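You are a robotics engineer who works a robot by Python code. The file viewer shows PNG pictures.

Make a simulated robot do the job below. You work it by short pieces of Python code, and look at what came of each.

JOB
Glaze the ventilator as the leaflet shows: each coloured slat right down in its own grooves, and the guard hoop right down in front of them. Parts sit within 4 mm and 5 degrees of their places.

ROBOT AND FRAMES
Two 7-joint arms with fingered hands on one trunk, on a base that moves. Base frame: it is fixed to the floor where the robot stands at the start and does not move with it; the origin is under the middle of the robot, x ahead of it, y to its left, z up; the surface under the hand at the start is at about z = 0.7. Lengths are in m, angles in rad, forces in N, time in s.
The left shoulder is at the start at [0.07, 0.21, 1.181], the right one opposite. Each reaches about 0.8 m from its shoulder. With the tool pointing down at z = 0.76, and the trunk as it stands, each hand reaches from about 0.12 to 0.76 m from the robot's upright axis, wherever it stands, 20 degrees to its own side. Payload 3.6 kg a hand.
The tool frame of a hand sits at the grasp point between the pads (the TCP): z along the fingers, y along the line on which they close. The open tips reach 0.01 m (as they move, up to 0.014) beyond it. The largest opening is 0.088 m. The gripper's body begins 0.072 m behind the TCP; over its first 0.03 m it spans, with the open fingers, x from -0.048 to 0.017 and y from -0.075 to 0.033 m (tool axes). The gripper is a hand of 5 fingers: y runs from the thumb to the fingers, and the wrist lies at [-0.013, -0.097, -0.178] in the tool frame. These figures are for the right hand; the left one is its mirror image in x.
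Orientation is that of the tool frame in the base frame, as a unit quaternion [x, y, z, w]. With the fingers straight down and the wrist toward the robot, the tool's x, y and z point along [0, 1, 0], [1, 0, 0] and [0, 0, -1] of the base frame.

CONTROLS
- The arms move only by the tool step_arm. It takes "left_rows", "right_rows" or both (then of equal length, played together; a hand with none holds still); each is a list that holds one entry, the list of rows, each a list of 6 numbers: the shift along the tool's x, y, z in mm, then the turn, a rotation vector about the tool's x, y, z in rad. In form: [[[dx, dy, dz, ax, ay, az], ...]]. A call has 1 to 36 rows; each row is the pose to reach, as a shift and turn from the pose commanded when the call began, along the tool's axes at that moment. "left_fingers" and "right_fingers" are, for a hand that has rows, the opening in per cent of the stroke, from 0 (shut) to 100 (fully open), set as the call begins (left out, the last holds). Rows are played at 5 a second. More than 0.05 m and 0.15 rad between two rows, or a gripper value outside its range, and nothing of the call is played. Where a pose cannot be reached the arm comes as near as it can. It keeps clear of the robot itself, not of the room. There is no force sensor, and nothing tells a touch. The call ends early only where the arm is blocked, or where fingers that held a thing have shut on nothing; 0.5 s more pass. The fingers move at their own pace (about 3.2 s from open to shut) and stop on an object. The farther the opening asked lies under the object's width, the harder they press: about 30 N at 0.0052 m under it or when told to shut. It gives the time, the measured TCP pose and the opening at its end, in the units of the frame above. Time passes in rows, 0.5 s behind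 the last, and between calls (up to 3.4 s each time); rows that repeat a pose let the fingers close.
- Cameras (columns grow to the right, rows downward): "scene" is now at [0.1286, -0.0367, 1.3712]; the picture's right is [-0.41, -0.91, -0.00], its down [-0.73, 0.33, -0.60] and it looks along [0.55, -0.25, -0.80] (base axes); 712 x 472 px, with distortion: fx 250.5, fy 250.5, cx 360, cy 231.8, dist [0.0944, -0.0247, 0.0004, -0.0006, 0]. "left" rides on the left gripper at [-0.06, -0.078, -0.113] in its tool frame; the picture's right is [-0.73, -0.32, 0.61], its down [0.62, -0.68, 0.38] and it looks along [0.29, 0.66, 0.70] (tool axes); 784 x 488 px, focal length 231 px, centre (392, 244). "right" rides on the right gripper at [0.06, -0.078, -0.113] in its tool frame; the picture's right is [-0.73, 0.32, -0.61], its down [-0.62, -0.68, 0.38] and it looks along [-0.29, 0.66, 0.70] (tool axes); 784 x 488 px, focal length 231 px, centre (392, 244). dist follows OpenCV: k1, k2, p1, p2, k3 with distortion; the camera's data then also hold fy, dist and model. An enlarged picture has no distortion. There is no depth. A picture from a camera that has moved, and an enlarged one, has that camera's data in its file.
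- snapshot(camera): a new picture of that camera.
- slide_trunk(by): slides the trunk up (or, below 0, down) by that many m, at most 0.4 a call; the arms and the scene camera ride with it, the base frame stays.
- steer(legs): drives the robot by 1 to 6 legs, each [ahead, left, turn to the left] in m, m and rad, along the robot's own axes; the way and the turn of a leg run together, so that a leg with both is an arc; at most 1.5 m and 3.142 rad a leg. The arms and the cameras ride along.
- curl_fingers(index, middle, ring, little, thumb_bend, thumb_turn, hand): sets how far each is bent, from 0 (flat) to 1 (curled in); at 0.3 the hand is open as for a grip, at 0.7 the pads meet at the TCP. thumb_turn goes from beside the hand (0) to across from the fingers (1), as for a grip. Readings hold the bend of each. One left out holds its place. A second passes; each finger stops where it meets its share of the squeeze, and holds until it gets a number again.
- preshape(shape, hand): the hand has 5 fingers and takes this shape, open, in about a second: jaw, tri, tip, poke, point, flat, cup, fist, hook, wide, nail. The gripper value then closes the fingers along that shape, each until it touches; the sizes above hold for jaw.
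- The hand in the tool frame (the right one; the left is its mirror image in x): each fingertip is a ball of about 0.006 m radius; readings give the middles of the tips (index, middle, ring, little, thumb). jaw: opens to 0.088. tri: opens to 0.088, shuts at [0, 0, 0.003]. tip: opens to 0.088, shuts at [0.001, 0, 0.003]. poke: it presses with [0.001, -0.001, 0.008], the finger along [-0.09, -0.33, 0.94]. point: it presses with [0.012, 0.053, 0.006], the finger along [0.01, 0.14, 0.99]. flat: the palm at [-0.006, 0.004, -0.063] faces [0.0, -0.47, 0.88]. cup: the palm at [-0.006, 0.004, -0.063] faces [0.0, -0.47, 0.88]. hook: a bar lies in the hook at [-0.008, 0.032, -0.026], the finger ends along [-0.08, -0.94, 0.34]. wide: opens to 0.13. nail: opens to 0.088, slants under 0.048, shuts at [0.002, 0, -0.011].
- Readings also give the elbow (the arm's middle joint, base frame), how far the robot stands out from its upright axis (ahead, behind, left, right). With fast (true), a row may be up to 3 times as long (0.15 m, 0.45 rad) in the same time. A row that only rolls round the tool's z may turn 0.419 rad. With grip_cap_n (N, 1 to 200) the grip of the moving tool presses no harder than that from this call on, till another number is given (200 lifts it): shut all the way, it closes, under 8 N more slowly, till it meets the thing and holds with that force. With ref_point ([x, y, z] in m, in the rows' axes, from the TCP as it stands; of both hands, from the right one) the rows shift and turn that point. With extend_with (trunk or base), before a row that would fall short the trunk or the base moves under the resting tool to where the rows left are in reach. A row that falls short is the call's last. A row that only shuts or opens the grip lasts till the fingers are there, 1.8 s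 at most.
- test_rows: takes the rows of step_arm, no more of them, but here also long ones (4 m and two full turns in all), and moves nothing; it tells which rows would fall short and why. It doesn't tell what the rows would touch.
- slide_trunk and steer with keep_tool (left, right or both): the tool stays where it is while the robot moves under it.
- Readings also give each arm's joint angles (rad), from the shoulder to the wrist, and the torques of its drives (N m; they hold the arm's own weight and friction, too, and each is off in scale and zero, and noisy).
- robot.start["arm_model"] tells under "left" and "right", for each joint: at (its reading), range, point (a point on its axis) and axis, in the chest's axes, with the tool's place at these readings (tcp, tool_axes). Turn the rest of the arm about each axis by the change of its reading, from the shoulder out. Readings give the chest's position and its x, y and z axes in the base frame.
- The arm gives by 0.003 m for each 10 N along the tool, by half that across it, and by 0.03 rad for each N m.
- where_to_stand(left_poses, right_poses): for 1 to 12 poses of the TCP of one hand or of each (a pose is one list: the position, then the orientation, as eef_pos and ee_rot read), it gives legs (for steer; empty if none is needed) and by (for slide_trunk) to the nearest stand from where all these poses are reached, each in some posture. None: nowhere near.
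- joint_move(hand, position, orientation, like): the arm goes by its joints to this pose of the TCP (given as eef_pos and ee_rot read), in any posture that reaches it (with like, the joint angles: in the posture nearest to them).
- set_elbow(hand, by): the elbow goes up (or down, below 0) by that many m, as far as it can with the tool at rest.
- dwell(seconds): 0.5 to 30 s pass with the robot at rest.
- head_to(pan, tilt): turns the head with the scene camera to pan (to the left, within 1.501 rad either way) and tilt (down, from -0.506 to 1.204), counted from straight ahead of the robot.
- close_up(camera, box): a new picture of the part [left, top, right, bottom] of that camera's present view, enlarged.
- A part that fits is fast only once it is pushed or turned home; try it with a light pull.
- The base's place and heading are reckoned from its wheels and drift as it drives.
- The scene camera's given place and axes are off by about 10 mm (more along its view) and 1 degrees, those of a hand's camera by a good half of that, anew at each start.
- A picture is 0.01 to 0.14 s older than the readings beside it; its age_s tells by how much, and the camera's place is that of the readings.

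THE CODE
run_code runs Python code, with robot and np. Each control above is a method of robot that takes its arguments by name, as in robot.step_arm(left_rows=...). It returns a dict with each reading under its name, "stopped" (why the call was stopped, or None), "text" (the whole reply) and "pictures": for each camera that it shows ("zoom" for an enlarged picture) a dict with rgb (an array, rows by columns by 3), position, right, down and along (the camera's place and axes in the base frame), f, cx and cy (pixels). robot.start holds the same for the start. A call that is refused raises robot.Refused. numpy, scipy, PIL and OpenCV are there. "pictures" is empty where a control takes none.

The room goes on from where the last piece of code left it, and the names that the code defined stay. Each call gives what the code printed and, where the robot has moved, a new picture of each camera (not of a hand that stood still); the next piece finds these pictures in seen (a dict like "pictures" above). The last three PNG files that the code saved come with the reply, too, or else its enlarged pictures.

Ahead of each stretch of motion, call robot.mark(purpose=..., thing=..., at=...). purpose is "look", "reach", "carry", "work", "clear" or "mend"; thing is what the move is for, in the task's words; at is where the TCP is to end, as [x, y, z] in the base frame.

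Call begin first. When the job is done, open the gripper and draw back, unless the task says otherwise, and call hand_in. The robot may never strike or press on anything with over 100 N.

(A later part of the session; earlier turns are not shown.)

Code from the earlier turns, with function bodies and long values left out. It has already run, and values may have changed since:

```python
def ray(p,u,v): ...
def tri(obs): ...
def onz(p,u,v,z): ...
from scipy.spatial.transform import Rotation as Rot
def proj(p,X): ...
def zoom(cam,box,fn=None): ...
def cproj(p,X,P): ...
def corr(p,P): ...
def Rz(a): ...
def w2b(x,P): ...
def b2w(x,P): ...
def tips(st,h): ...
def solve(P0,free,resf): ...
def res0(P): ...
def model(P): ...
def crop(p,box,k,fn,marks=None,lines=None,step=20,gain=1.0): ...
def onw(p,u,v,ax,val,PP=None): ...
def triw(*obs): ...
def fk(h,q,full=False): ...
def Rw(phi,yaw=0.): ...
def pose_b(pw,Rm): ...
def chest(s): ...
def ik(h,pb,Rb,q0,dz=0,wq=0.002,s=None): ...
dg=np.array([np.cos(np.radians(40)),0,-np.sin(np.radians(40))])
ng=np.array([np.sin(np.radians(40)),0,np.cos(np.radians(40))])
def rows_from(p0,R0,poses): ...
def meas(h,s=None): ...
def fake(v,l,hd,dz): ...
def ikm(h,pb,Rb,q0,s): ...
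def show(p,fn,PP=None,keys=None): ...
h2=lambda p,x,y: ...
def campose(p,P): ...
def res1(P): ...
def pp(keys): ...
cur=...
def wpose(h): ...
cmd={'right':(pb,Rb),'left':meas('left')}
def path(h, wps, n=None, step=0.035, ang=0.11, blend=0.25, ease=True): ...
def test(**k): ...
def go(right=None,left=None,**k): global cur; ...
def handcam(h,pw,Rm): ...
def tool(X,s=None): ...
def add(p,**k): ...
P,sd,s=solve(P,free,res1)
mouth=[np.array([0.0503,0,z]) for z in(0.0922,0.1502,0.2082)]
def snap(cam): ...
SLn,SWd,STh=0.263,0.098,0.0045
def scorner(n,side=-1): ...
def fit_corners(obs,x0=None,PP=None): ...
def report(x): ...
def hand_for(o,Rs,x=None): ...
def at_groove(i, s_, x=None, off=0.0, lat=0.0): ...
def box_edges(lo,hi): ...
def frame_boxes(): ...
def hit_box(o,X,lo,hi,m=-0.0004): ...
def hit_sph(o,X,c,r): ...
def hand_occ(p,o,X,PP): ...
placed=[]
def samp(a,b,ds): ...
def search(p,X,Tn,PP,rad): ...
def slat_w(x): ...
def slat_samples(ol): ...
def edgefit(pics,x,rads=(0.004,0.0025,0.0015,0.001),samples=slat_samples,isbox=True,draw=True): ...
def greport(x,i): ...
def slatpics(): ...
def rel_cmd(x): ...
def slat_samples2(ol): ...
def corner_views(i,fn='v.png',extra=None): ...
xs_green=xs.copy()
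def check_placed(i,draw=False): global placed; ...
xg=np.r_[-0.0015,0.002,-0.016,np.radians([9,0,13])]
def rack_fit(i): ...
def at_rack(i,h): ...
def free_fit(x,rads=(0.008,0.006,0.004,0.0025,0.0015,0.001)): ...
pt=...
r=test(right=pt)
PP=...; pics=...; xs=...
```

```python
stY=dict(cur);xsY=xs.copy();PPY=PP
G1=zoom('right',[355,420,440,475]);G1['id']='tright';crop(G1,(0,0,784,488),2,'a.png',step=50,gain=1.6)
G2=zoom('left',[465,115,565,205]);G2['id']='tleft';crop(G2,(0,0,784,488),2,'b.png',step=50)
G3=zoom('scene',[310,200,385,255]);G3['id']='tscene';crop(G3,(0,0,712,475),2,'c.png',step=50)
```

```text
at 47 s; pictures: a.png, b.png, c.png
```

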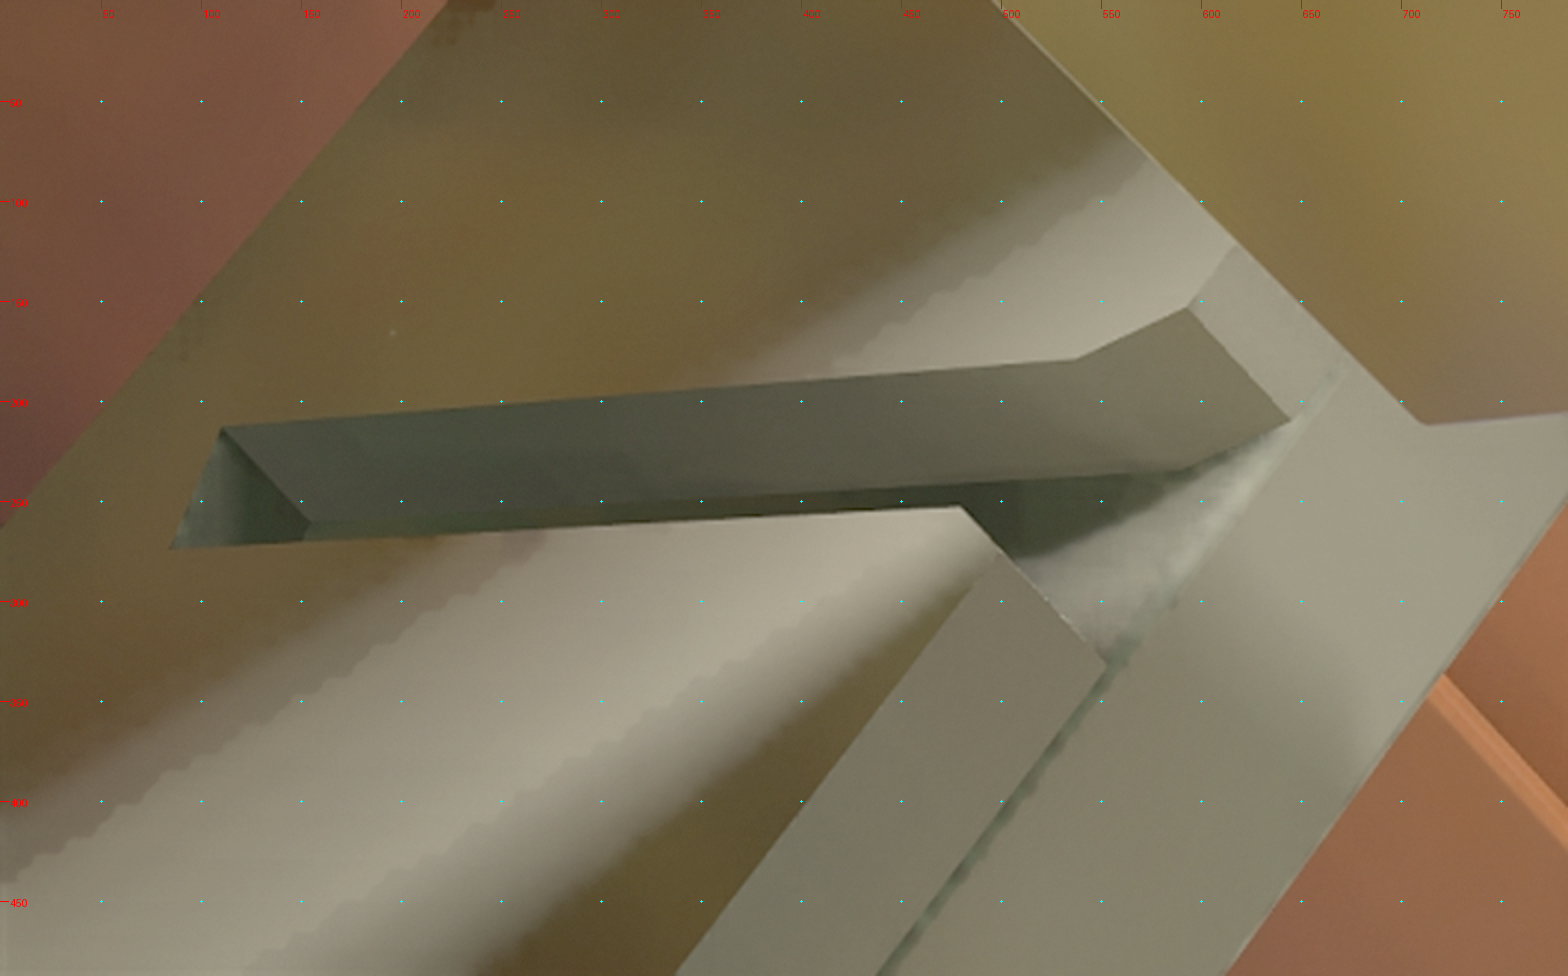

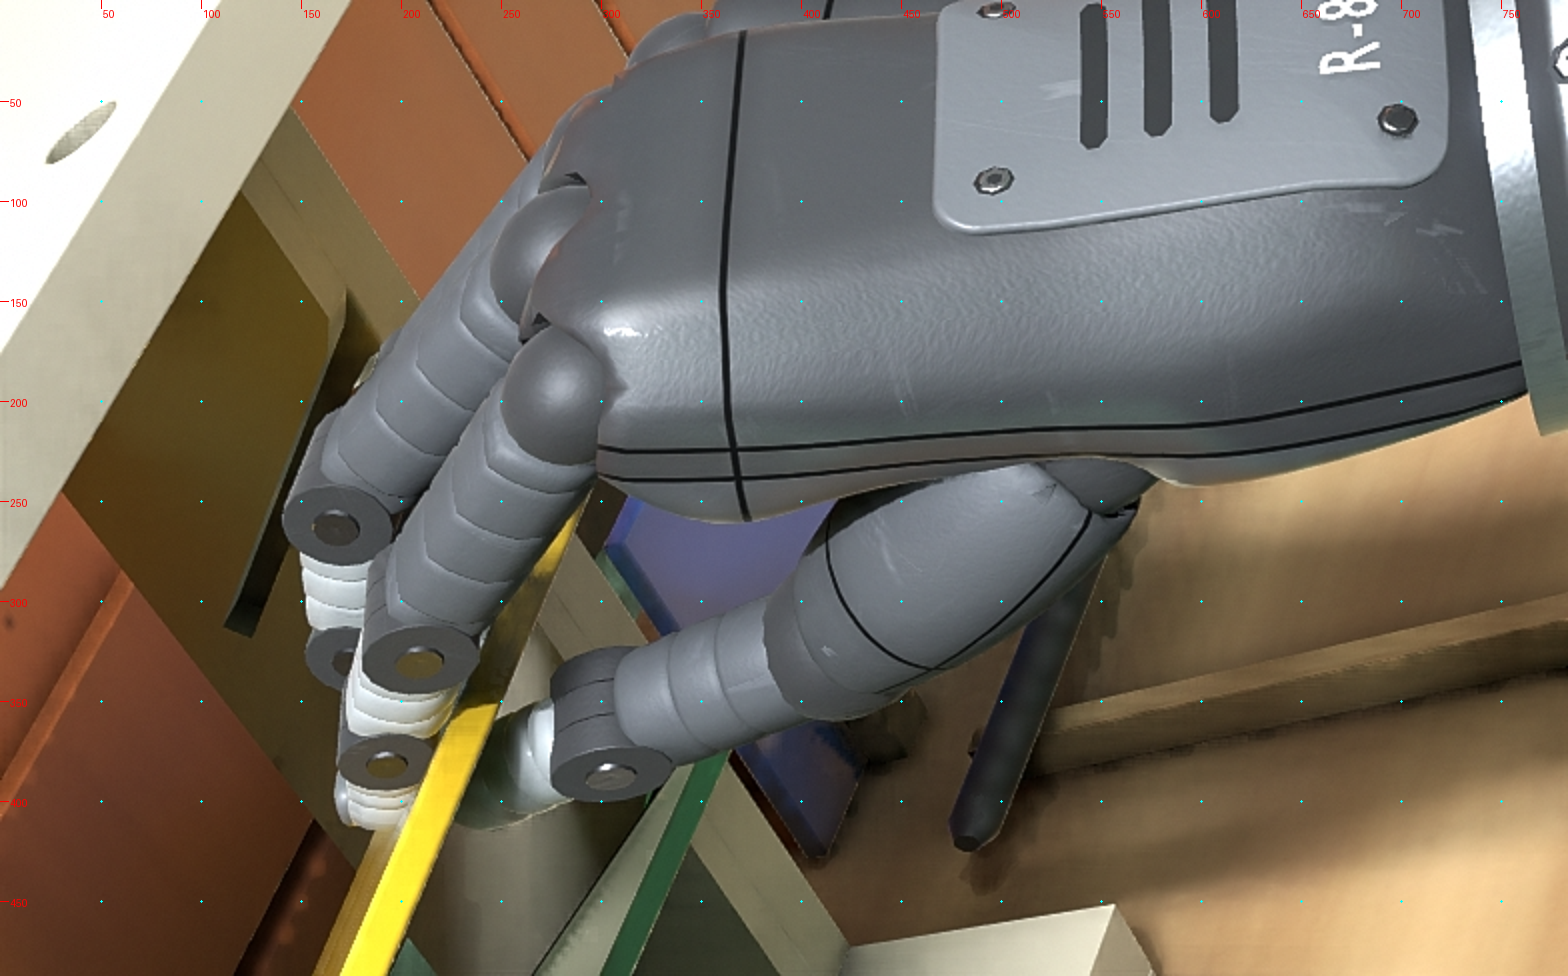

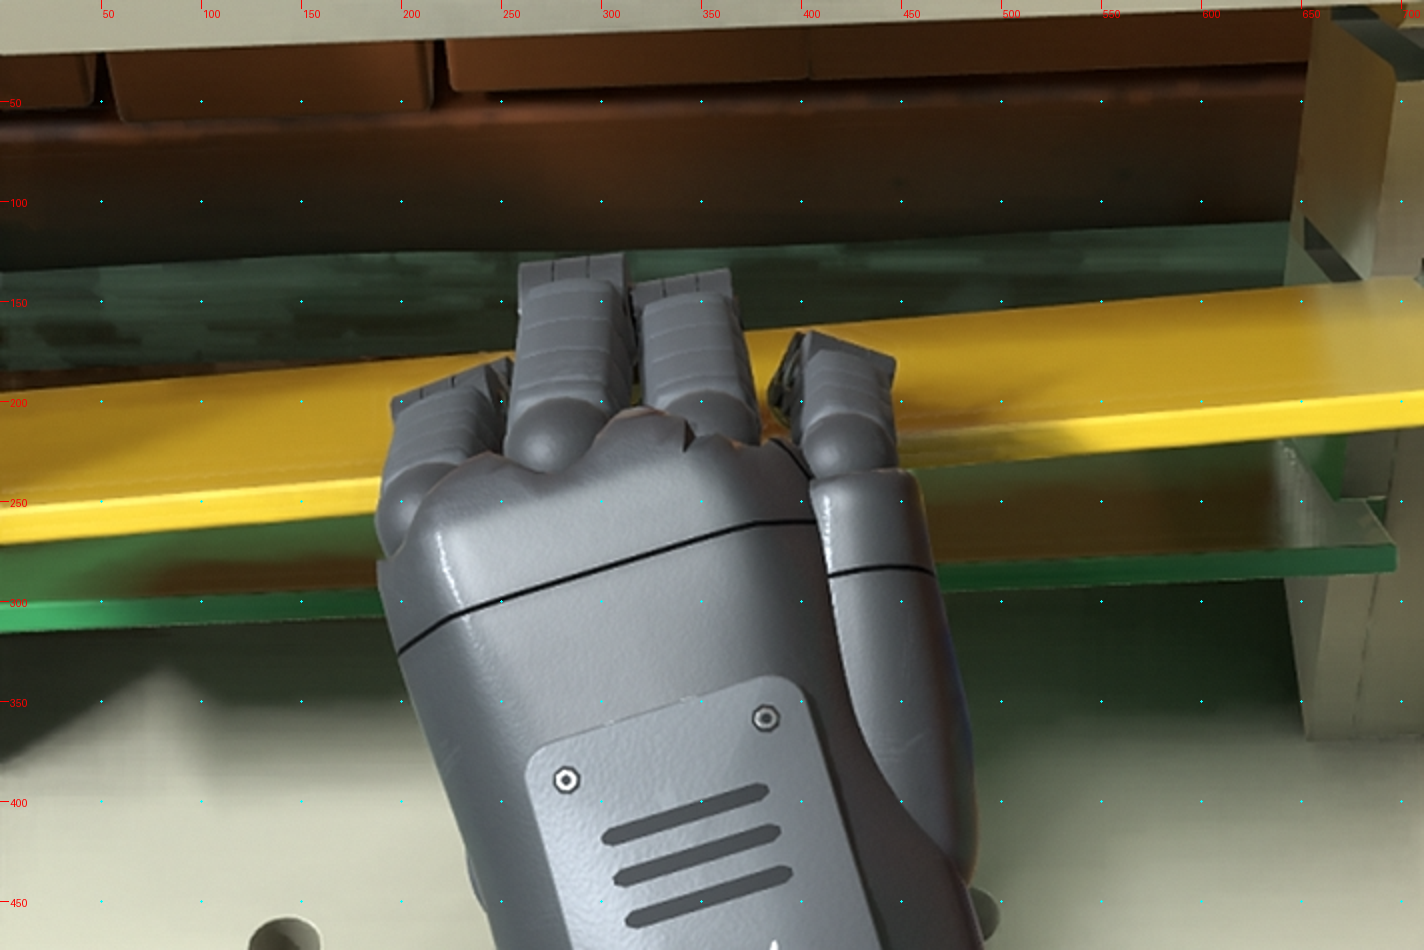

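```python
li=P['W']/2-P['tj']
for n,x_,y_ in(('end up',221,427),('end lo',171,548),('up in',1076,358),('up out',1188,306),('lo in',959,506),('lo out',1001,551)):
    d=onw(*h2(G1,x_,y_),1,-li,PPY)-mouth[1];print(n,round(1000*d@dg,1),round(1000*d@ng,1))
so,sR=slat_w(xsY)
def in_slat(p,x_,y_,xv):
    o,d=ray(corr(p,PPY),x_/2-.5,y_/2-.5);o=(b2w(o,P)-so)@sR;d=d@Rz(P['yaw'])@sR;return 1000*(o+d*(xv-o[0])/d[0])
print('tips',1000*(b2w(tips(cur,'right'),P)-so)@sR)
for n,x_,y_,xv in(('iDIP',386,763,0.015),('iPIP',420,662,0.021),('iMCP',560,400,0.021),('mDIP',348,660,0.0),('mPIP',337,527,0.003),('mMCP',555,255,0.0),('thIP',611,775,0.003)): print(n,in_slat(G2,x_,y_,xv))
for n,o in(('iMCP',[h2(G2,560,400),h2(G3,428,515)]),('mMCP',[h2(G2,555,255),h2(G3,562,452)]),('mPIP',[h2(G2,337,527),h2(G3,517,303)]),('iPIP',[h2(G2,420,662),h2(G3,400,440)])):
    X,e=tri([(corr(p,PPY),u,v) for p,u,v in o]);print(n,1000*(b2w(X,P)-so)@sR,e)
for x_,y_ in((570,257),(680,274),(810,332)):
    o,d=ray(corr(G3,PPY),x_/2-.5,y_/2-.5);o=(b2w(o,P)-so)@sR;d=d@Rz(P['yaw'])@sR;print('top',1000*(o+d*(-0.012-o[2])/d[2]))
xc=rel_cmd(xs)
go(right=path('right',[at_groove(1,-0.006,xc)],n=3))
def refit(i,draw=False):
    global xs,PP,pics
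    pics=slatpics();xs,PP=edgefit(pics,xs,rads=(0.004,0.003),draw=False);xs,PP=edgefit(pics,xs,rads=(0.002,0.0015,0.001),samples=slat_samples2,draw=draw);greport(xs,i)
refit(1);corner_views(1)
```

```text
end up 73.5 3.0
end lo 73.5 -3.2
up in 2.4 2.8
up out -4.5 4.7
lo in 8.0 -3.5
lo out 4.2 -5.5
tips [[  6.9886   3.3374  18.3317]
 [ -8.7602   4.877   18.6399]
 [-20.3104   5.4235  17.4596]
 [-35.2997   6.2386   7.119 ]
 [ -1.5537  -6.3149  20.5023]]
iDIP [15.      7.2147  6.1691]
iPIP [ 21.       8.89   -18.4223]
iMCP [ 21.       7.4754 -58.8336]
mDIP [-0.     16.7955  7.7334]
mPIP [  3.      24.2536 -15.7384]
mMCP [  0.      13.8554 -57.4193]
thIP [  3.     -18.7912   8.2333]
iMCP [ 12.849    7.034  -51.7122] [0.00022363175577815242, 0.00022363175577815465]
mMCP [ -4.0724  13.7259 -54.1534] [0.0001372299402885547, 0.00013722994028859283]
mPIP [  1.4692  25.2152 -13.933 ] [0.0009095010668346548, 0.0009095010668346504]
iPIP [ 18.1507   9.3121 -15.2337] [0.0004960903693326136, 0.0004960903693325352]
top [ -5.6223  31.2253 -12.    ]
top [-19.5319  27.8493 -12.    ]
top [-35.6501  18.8939 -12.    ]
right at [-0.017   0.0003  0.2067] err mm [-0.2699  1.5687  0.5029] rot [ 0.0014  0.0006 -0.0014] w 0.0001 q [0.105, 0.564, -0.866, 2.065, -1.271, -1.154, 1.36] tq [6.5, 2.44, 3.86, 5.99, -1.37, 0.12, 0.05]
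tips [[0.0059, 0.0046, 0.0022], [-0.0099, 0.0034, 0.0025], [-0.0229, 0.0008, -0.0004], [-0.0368, 0.0009, -0.0112], [-0.0003, -0.0069, 0.0018]] [0.7, 0.71, 0.72, 0.72, 0.68, 1.0]
t 48.5 stopped None chest [0.0794, 0.1682, 1.1796]
[('left', 0, 403, 0.27), ('left', 1, 125, 0.3), ('scene', 0, 360, 0.3), ('scene', 1, 182, 0.33), ('right', 0, 125, 0.48), ('right', 1, 98, 0.92), ('right', 0, 44, 0.58), ('right', 1, 120, 1.25)]
cam shifts [[-0.3, -0.7, 1.4, 1.4, 2.8, 0.2], [-2.6, 0.8, 0.4, -0.2, 12.0, 2.7], [0.4, -0.9, 0.2, -0.9, -0.7, -1.4]]
[('left', 0, 401, 0.28), ('left', 1, 191, 0.34), ('scene', 0, 359, 0.27), ('scene', 1, 240, 0.38), ('right', 0, 126, 0.37), ('right', 1, 130, 1.05), ('right', 0, 46, 0.54), ('right', 1, 121, 0.85)]
cam shifts [[-0.4, -0.5, 1.4, 1.8, 2.9, 0.4], [-2.6, 0.4, 0.6, -1.8, 12.5, 2.8], [0.2, -0.6, 0.2, -0.5, -0.4, -1.3]]
in hand mm [ -1.8929   3.0985 -15.8374] deg [12.6447 -0.8649 12.6244]
TL along -104.5 normal -0.2 lat 130.0
TR along -103.6 normal -0.2 lat -133.0
BL along -6.5 normal 0.8 lat 130.3
BR along -5.6 normal 0.8 lat -132.7
rot err deg [-0.5775  0.2109  0.0011]
at 48 s; pictures: scene, right, v.png
```

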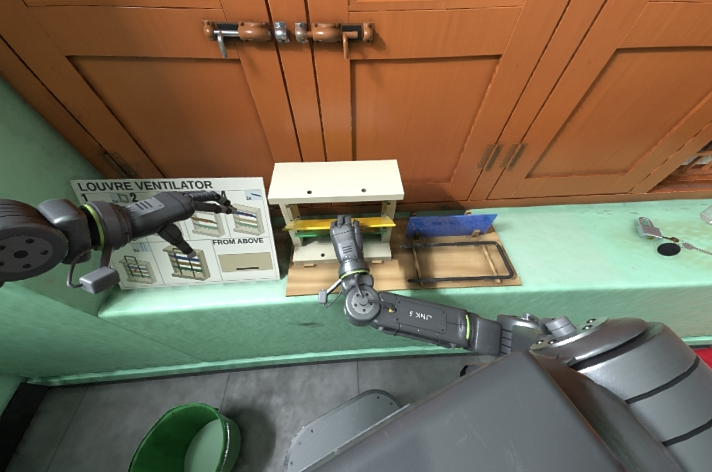

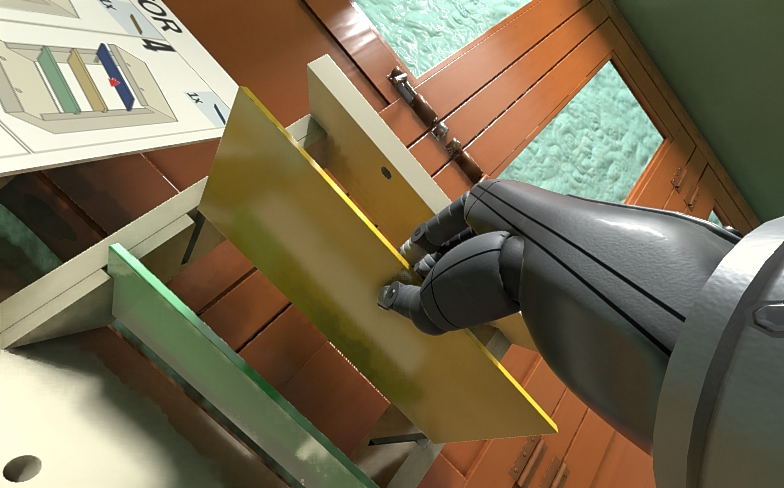

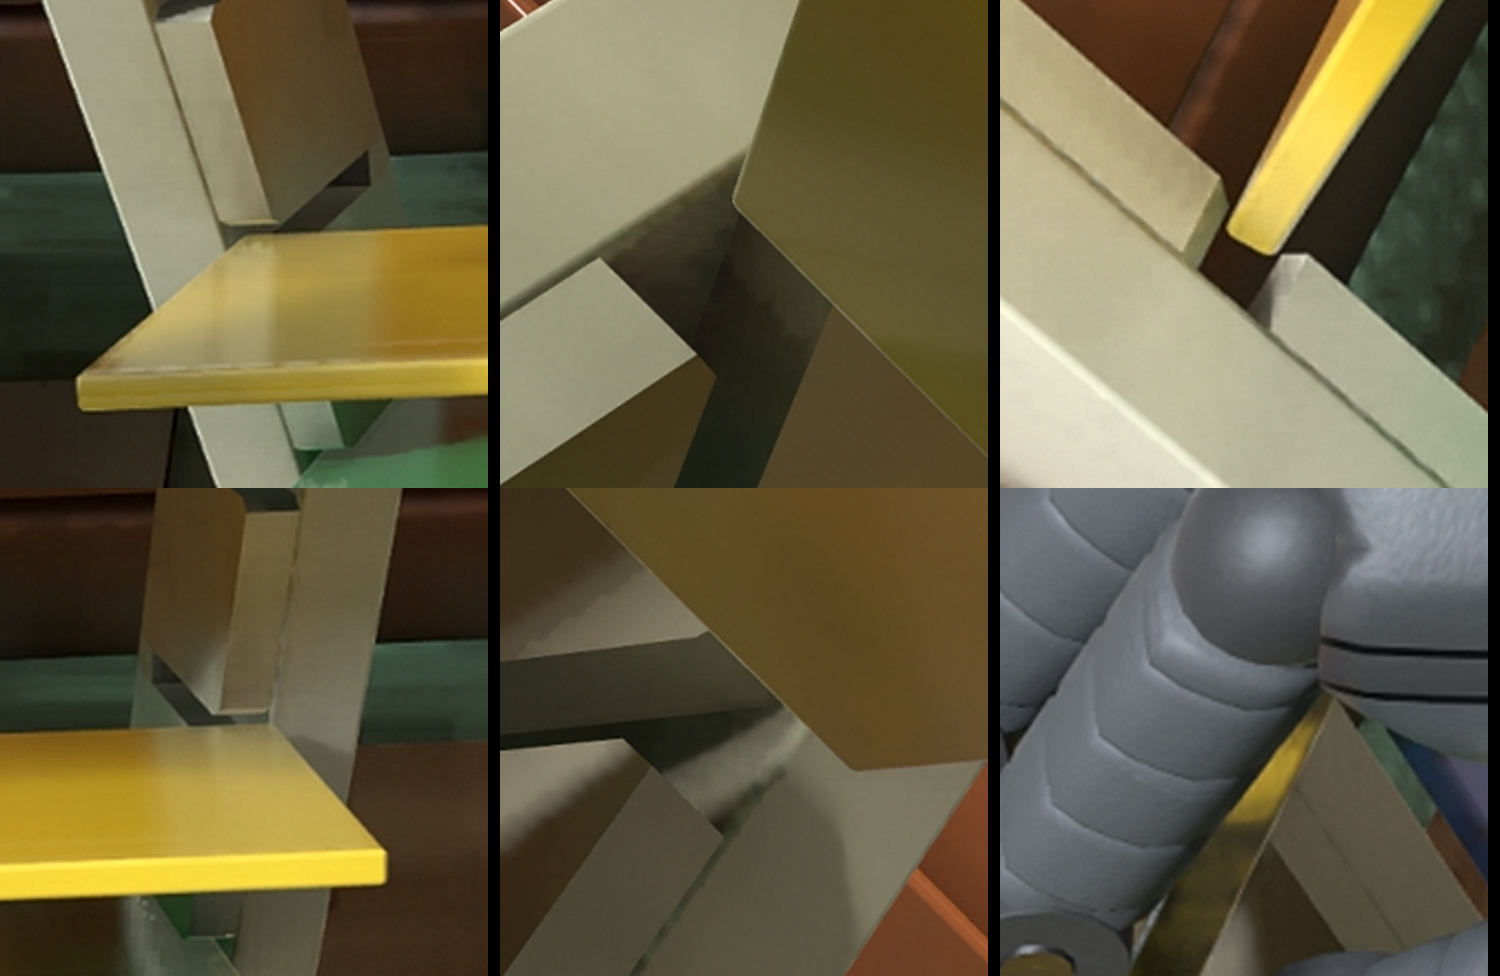

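```python
def gerr(x,i):
    so,sR=slat_w(x);D=np.array([so+sR@scorner(n,0)-mouth[i] for n in('TL','TR','BL','BR')]);return D@dg,D@ng,D[:,1]
xc=rel_cmd(xs)
go(right=[pose_b(*at_groove(1,s_,xc,lat=-0.0002)) for s_ in(-0.0045,-0.002,0.001,0.005,0.009,0.014,0.02)])
refit(1);A_,N_,L_=gerr(xs,1)
if A_[2:].min()>0.017 and abs(N_).max()<0.003:
    xc=(xc+rel_cmd(xs))/2
    go(right=[pose_b(*at_groove(1,s_,xc)) for s_ in(0.027,0.036,0.045,0.054,0.062,0.068,0.071,0.0735)])
    refit(1);corner_views(1,extra=0.06*dg)
else: corner_views(1)
```

```text
right at [0.0032 0.0001 0.1904] err mm [-0.012   0.0927  0.9015] rot [0.0035 0.0033 0.0037] w 0.0001 q [0.131, 0.555, -0.85, 1.979, -1.26, -1.114, 1.417] tq [7.81, 1.65, 3.75, 5.52, -1.37, 0.04, 0.09]
tips [[0.0059, 0.0046, 0.0022], [-0.0109, 0.003, 0.0011], [-0.0229, 0.0008, -0.0004], [-0.0368, 0.0009, -0.0112], [-0.0003, -0.0069, 0.0018]] [0.7, 0.71, 0.72, 0.72, 0.68, 1.0]
t 50.3 stopped None chest [0.0795, 0.1681, 1.1796]
[('left', 0, 377, 0.32), ('left', 1, 110, 0.4), ('scene', 0, 364, 0.3), ('scene', 1, 161, 0.29), ('right', 0, 151, 0.33), ('right', 1, 90, 0.53), ('right', 0, 42, 0.92), ('right', 1, 110, 0.66)]
cam shifts [[0.2, -0.7, 0.8, 1.7, 1.1, 0.4], [-1.0, 2.6, 0.3, 2.3, 1.2, 1.5], [0.3, -0.2, 0.1, 0.2, -0.6, -0.8]]
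[('left', 0, 378, 0.3), ('left', 1, 168, 0.49), ('scene', 0, 365, 0.31), ('scene', 1, 220, 0.38), ('right', 0, 154, 0.34), ('right', 1, 91, 0.25), ('right', 0, 43, 0.71), ('right', 1, 110, 0.71)]
cam shifts [[0.2, -0.3, 0.8, 2.3, 1.2, 0.0], [-0.8, 2.6, 0.3, 2.5, -0.2, 1.6], [-0.0, -0.0, 0.1, 0.5, -0.2, -0.6]]
in hand mm [ -1.0473   2.296  -14.7256] deg [12.4545 -1.4537 12.7738]
TL along -76.3 normal 0.1 lat 130.4
TR along -77.3 normal -0.5 lat -132.6
BL along 21.7 normal 0.2 lat 130.0
BR along 20.7 normal -0.3 lat -133.0
rot err deg [-0.0982 -0.2339  0.1165]
right at [0.0433 0.0001 0.1539] err mm [-0.4755 -0.5623 -1.6641] rot [0.0038 0.0039 0.002 ] w 0.0001 q [0.195, 0.522, -0.84, 1.763, -1.302, -1.035, 1.573] tq [8.03, 2.34, 4.25, 5.21, -1.07, -0.27, 0.04]
tips [[0.0059, 0.0046, 0.0022], [-0.0102, 0.0032, 0.0022], [-0.0229, 0.0008, -0.0004], [-0.0374, -0.0003, -0.0097], [-0.0003, -0.0069, 0.0018]] [0.7, 0.71, 0.71, 0.72, 0.68, 1.0]
t 52.4 stopped None chest [0.0793, 0.1683, 1.1797]
[('left', 0, 373, 0.3), ('left', 1, 94, 0.39), ('scene', 0, 382, 0.26), ('scene', 1, 128, 0.44), ('right', 0, 117, 0.32), ('right', 1, 45, 0.43), ('right', 0, 36, 0.46), ('right', 1, 37, 2.94)]
cam shifts [[-0.1, -0.7, 1.2, 1.7, 1.9, 0.3], [-1.7, 0.8, 0.9, 1.6, 5.6, 1.5], [-0.0, -0.7, 0.3, -0.7, -0.1, -1.0]]
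[('left', 0, 369, 0.28), ('left', 1, 141, 0.45), ('scene', 0, 383, 0.23), ('scene', 1, 186, 0.35), ('right', 0, 120, 0.24), ('right', 1, 48, 0.14), ('right', 0, 38, 0.22), ('right', 1, 37, 0.89)]
cam shifts [[-0.2, -0.4, 1.1, 2.2, 2.2, 0.4], [-1.3, 0.3, 1.1, 0.1, 3.7, 0.3], [-0.0, -0.8, 0.4, -0.8, -0.2, -0.7]]
in hand mm [ -1.465    3.8901 -15.0385] deg [12.2776 -1.3174 12.6975]
TL along -23.2 normal -0.7 lat 130.4
TR along -23.3 normal -0.9 lat -132.6
BL along 74.8 normal -0.4 lat 130.3
BR along 74.7 normal -0.6 lat -132.7
rot err deg [-0.1732 -0.0367  0.0418]
at 52 s; pictures: scene, right, v.png
```

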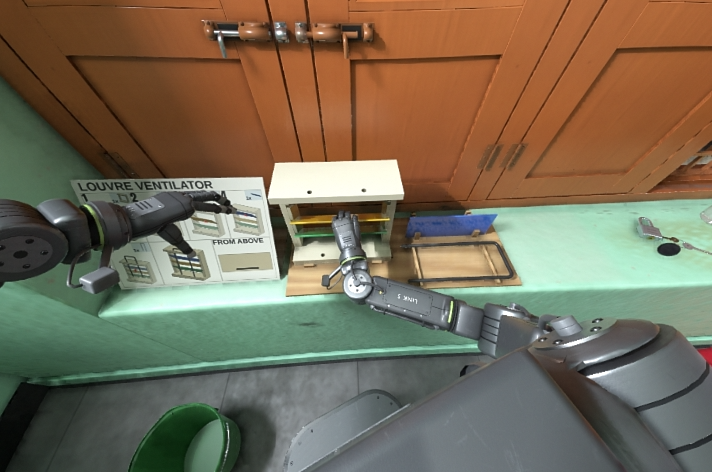

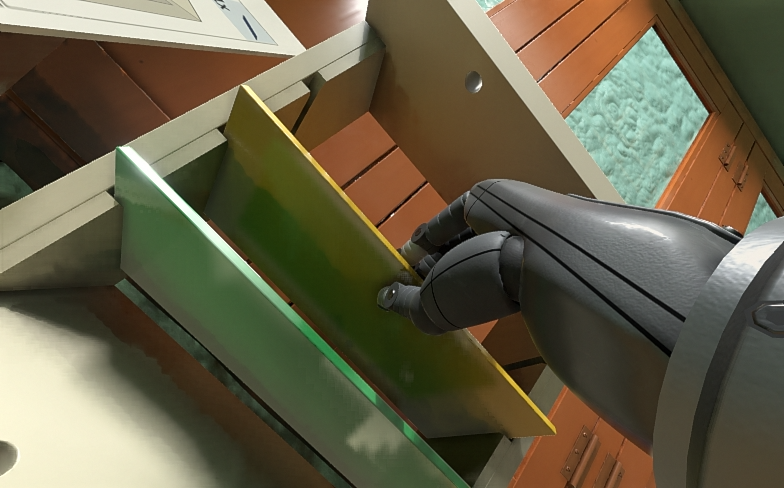

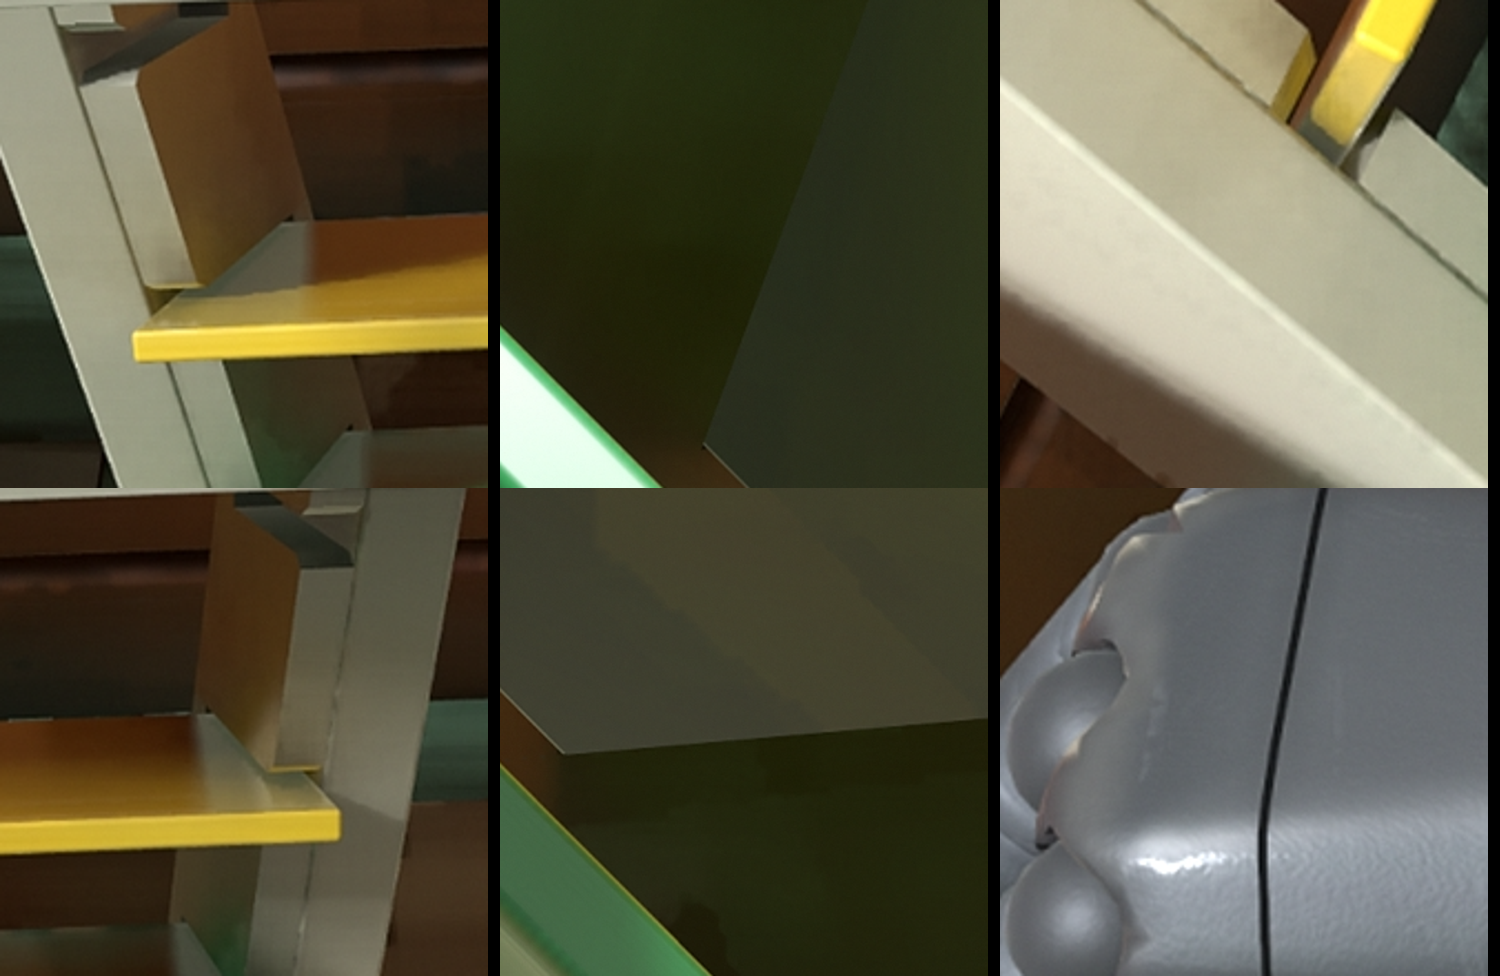

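```python
robot.mark(purpose='clear',thing='yellow slat',at=pose_b(*at_groove(1,0.02,xc))[0].tolist())
go(right=[cmd['right']],right_fingers=15)
refit(1);stY2=dict(cur);xsY2=xs.copy();PPY2=PP
G4=zoom('left',[450,140,550,230]);G4['id']='tleft';crop(G4,(0,0,784,488),2,'b.png',step=50,gain=1.3)
G5=zoom('scene',[310,195,385,250]);G5['id']='tscene';crop(G5,(0,0,712,475),2,'c.png',step=50)
```

```text
right at [ 0.0438 -0.0001  0.1537] err mm [ 0.0421 -0.7905 -1.8641] rot [0.0016 0.0001 0.0021] w 0.0138 q [0.195, 0.522, -0.84, 1.759, -1.306, -1.035, 1.576] tq [6.98, 2.28, 3.21, 4.54, -0.63, -0.14, 0.06]
tips [[0.0043, 0.0131, 0.0032], [-0.0089, 0.0114, 0.0034], [-0.0232, 0.0132, 0.0006], [-0.0357, 0.0153, -0.0101], [-0.0003, -0.0134, 0.003]] [0.64, 0.64, 0.64, 0.64, 0.64, 1.0]
t 53.8 stopped None chest [0.0792, 0.1683, 1.1797]
[('left', 0, 373, 0.34), ('left', 1, 97, 0.52), ('scene', 0, 379, 0.27), ('scene', 1, 127, 0.47), ('right', 0, 115, 0.29), ('right', 1, 45, 0.49), ('right', 0, 36, 0.48), ('right', 1, 38, 3.08)]
cam shifts [[0.0, -0.6, 1.0, 2.0, 1.5, 0.5], [-2.3, 0.4, 2.4, 2.1, 4.5, 1.3], [0.0, -1.0, 0.4, -1.2, -0.3, -1.0]]
[('left', 0, 371, 0.28), ('left', 1, 144, 0.78), ('scene', 0, 380, 0.23), ('scene', 1, 185, 0.4), ('right', 0, 115, 0.47), ('right', 1, 47, 0.14), ('right', 0, 13, 1.1), ('right', 1, 35, 0.38)]
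cam shifts [[-0.1, -0.4, 1.0, 2.3, 1.9, 0.4], [-0.8, 0.3, 1.7, -0.6, -0.3, -2.5], [-0.1, -1.0, 0.5, -1.3, -0.2, -0.7]]
in hand mm [ -1.5023   3.9096 -15.7696] deg [12.6041 -1.4069 12.7816]
TL along -22.9 normal -0.7 lat 130.1
TR along -24.0 normal -0.9 lat -132.9
BL along 75.1 normal -0.6 lat 129.7
BR along 74.0 normal -0.8 lat -133.3
rot err deg [-0.0783 -0.2295  0.0337]
at 54 s; pictures: scene, right, b.png, c.png
```

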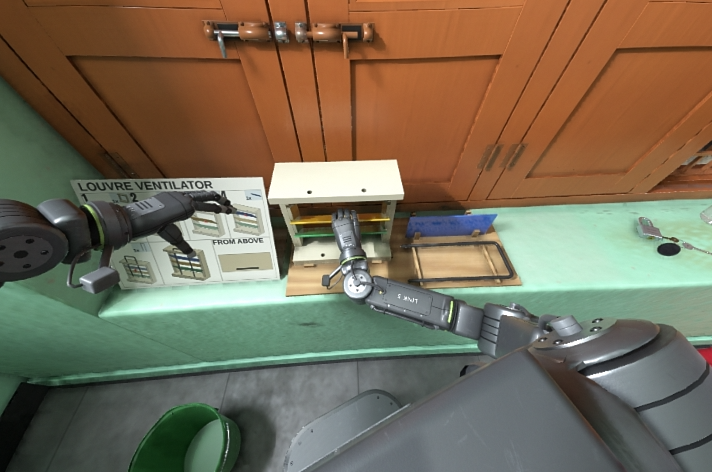

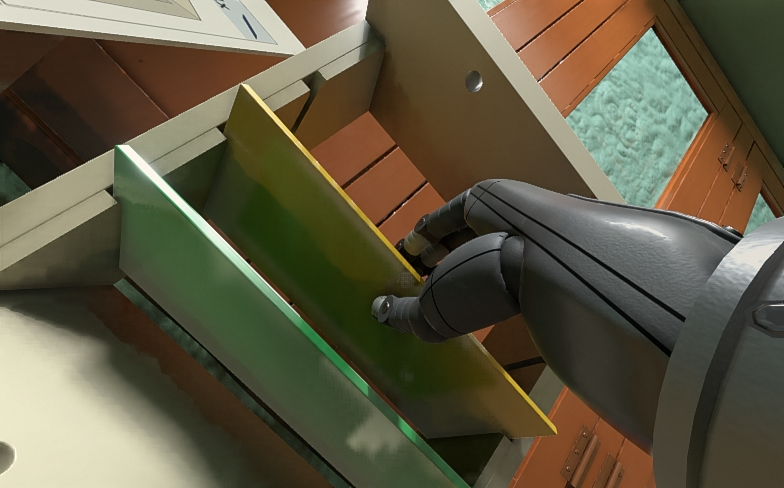

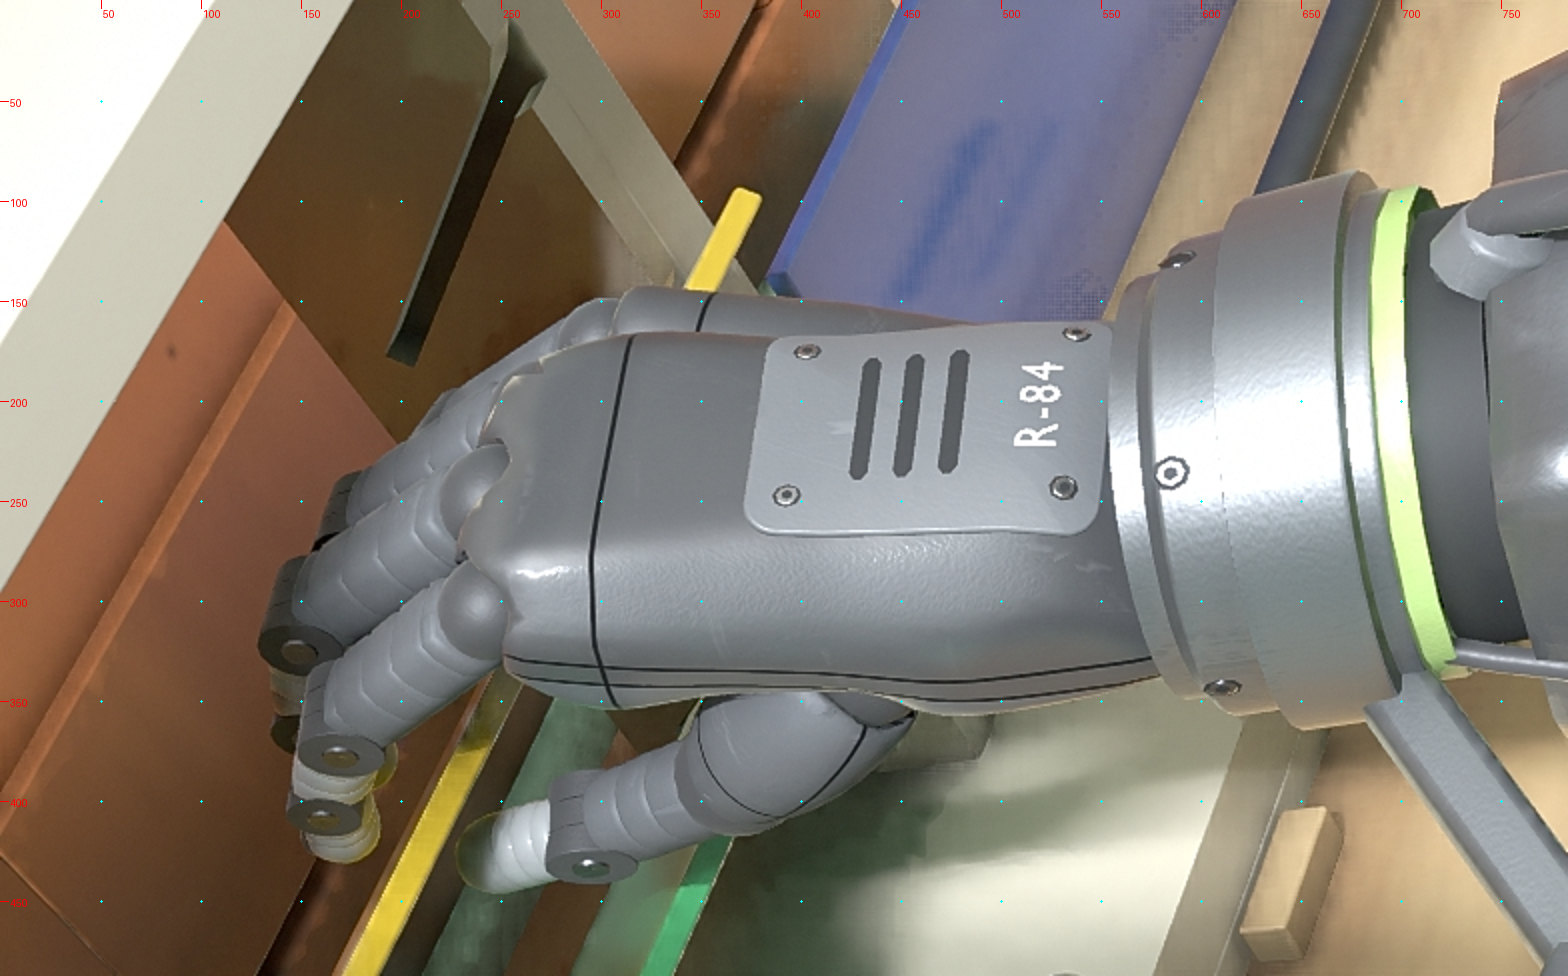

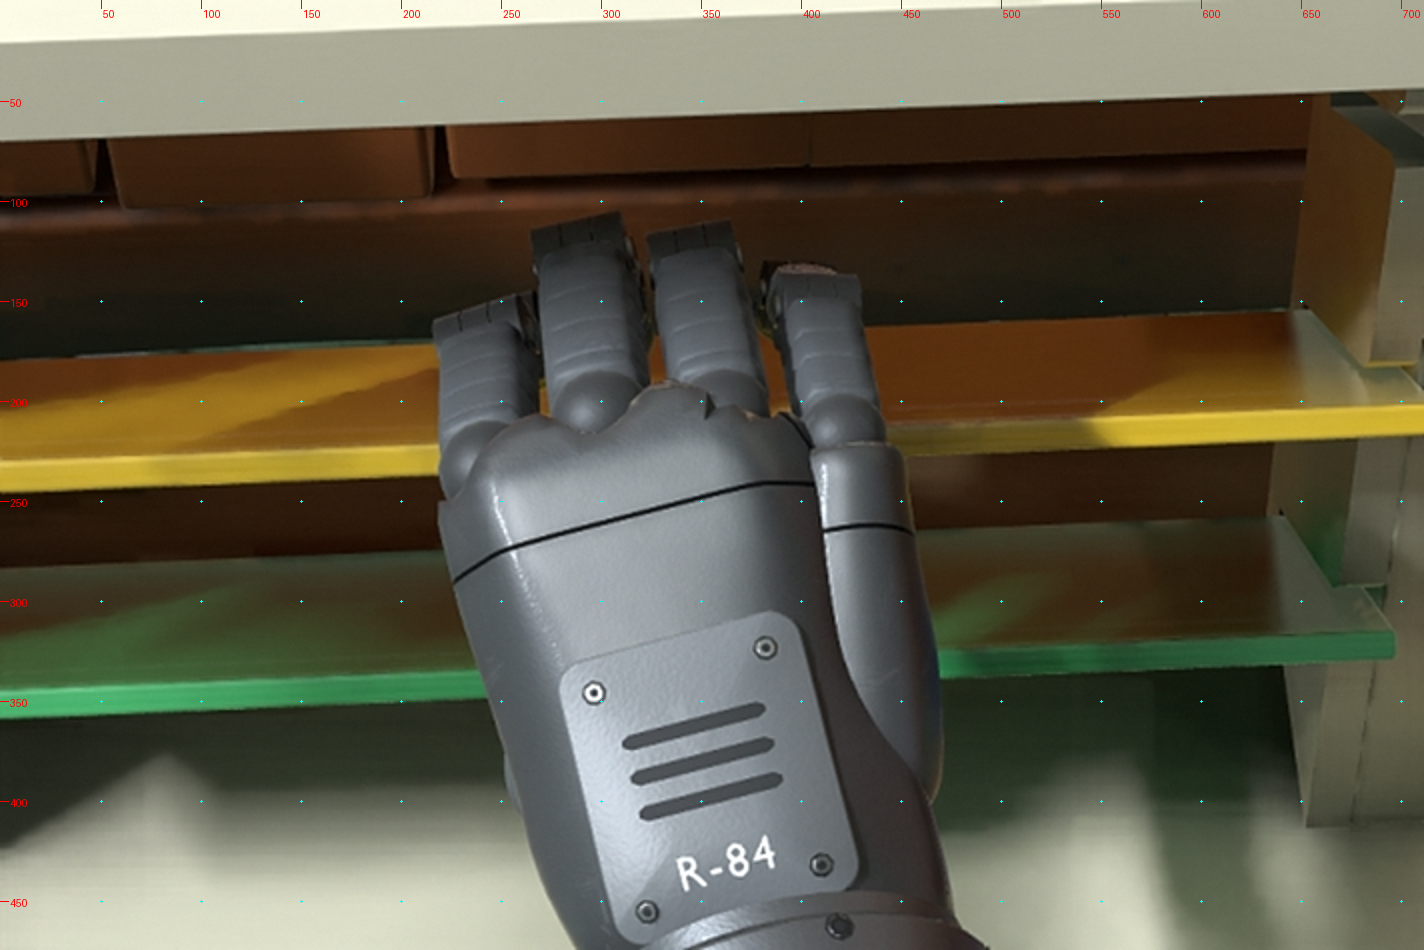

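```python
so,sR=slat_w(xsY2);PPY=PPY2
print('tips',1000*(b2w(tips(cur,'right'),P)-so)@sR)
for n,x_,y_,xv in(('iDIP',321,815,0.016),('iPIP',341,755,0.02),('mDIP',305,733,0.002),('mPIP',299,651,0.003)): print(n,in_slat(G4,x_,y_,xv))
placed.append((mouth[1]+(0.0735-SWd)*dg,Rw(50)))
xg=np.r_[-0.0015,0.0025,-0.0138,np.radians([10.5,0,13.5])]
go(right=[pose_b(*at_groove(1,s_,xc,off=0.001)) for s_ in(0.066,0.052,0.034,0.012)])
check_placed(1);check_placed(0)
robot.mark(purpose='reach',thing='blue slat',at=pose_b(*at_rack(0,0))[0].tolist())
pt=path('right',[([-0.045,-0.08,0.21],Rw(54,8)),([-0.035,-0.26,0.19],Rw(34,10)),hand_for([0.06,-0.338,0.172],Rw(0),xg),at_rack(0,0.032)],step=0.04,ang=0.12)
print(len(pt));r=test(right=pt)
if 'every row is in reach' in r['text']:
    go(right=pt,right_fingers=22);x=rack_fit(0)
```

```text
tips [[  8.5692  11.5074  16.4961]
 [ -4.6599  12.8647  17.0613]
 [-18.3484  17.155   13.9324]
 [-30.5998  19.6429   3.03  ]
 [ -1.6695 -12.7237  22.1062]]
iDIP [16.     16.4901  5.6707]
iPIP [ 20.      17.4543 -17.7521]
mDIP [ 2.     24.8695  7.2638]
mPIP [  3.      30.6547 -13.7949]
right at [-0.0041 -0.0014  0.196 ] err mm [-1.452  -2.1296  0.1385] rot [0.0039 0.0008 0.0036] w 0.0139 q [0.12, 0.562, -0.852, 2.014, -1.251, -1.126, 1.391] tq [5.47, 1.95, 2.81, 4.79, -0.76, -0.05, 0.05]
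tips [[0.0043, 0.0131, 0.0032], [-0.0089, 0.0114, 0.0034], [-0.0232, 0.0132, 0.0006], [-0.0357, 0.0153, -0.0101], [-0.0003, -0.0134, 0.003]] [0.64, 0.64, 0.64, 0.64, 0.64, 1.0]
t 55.2 stopped None chest [0.0789, 0.1683, 1.1793]
[('left', 0, 394, 0.29), ('left', 1, 176, 0.53), ('scene', 0, 385, 0.25), ('scene', 1, 176, 0.59), ('right', 0, 190, 0.39), ('right', 1, 104, 0.15), ('right', 0, 70, 0.24), ('right', 1, 166, 0.27)]
cam shifts [[0.1, -0.5, 0.8, 2.2, 1.5, 0.1], [-2.5, 0.4, 2.0, 1.4, 5.8, 1.0], [-0.1, -1.2, 0.5, -1.6, -0.1, -0.8]]
in hand mm [  0.38   -10.4159  44.1792] deg [12.9352 -1.2849 12.7507]
TL along -25.7 normal -0.3 lat 130.3
TR along -25.8 normal -0.5 lat -132.7
BL along 72.3 normal -0.9 lat 130.2
BR along 72.2 normal -1.0 lat -132.8
rot err deg [ 0.3049 -0.0025  0.0375]
[('left', 0, 395, 0.24), ('left', 1, 235, 0.29), ('scene', 0, 384, 0.25), ('scene', 1, 166, 0.46), ('right', 0, 191, 0.37), ('right', 1, 48, 0.88), ('right', 0, 70, 0.24), ('right', 1, 100, 0.48)]
cam shifts [[-0.4, -0.8, 1.3, 1.4, 3.0, -0.1], [-2.7, 0.3, 2.1, 1.3, 6.6, 1.0], [-0.2, -1.1, 0.5, -1.5, 0.1, -0.7]]
in hand mm [ 11.1642 -60.5891  70.7437] deg [12.6497 -1.0793 12.843 ]
TL along -26.6 normal -0.2 lat 131.2
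TR along -25.5 normal -0.7 lat -131.8
BL along 71.4 normal -0.3 lat 131.6
BR along 72.5 normal -0.8 lat -131.4
rot err deg [0.0461 0.2415 0.1074]
14
every row is in reach
right fingertips at the last pose, as now bent (base frame): [[0.56, -0.339, 0.826], [0.557, -0.353, 0.827], [0.556, -0.367, 0.83], [0.554, -0.379, 0.84], [0.533, -0.341, 0.822]]
right at [ 0.0859 -0.3391  0.1162] err mm [-1.6453 -0.1079  0.2489] rot [-0.0011  0.001   0.0044] w 0.0198 q [-0.901, 1.906, -0.026, 1.684, -0.468, -0.298, 2.443] tq [7.76, 7.89, 3.78, -1.37, -0.02, -0.52, 0.03]
tips [[0.0054, 0.016, 0.0031], [-0.009, 0.0157, 0.0021], [-0.0237, 0.0158, 0.0001], [-0.0361, 0.018, -0.0095], [-0.0001, -0.0165, 0.0019]] [0.61, 0.61, 0.61, 0.61, 0.61, 1.0]
t 59.3 stopped None chest [0.0801, 0.1691, 1.182]
[('left', 0, 277, 0.24), ('left', 1, 283, 0.18), ('scene', 0, 195, 0.19), ('scene', 1, 249, 0.2), ('right', 0, 71, 0.4), ('right', 1, 143, 0.37), ('right', 1, 183, 0.31)]
cam shifts [[-0.3, -2.7, 1.2, -1.6, 3.1, 1.5], [-2.0, -0.9, 1.3, -2.9, -0.2, -1.4], [-0.5, -1.0, 0.9, -1.1, 0.6, -0.7]]
slat top centre [ 0.0887 -0.3401  0.0972] in hand [-1.1949 -0.9481 19.127 ] [10.8339  0.3655 13.8379]
at 59 s; pictures: scene, right, fit.png
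```

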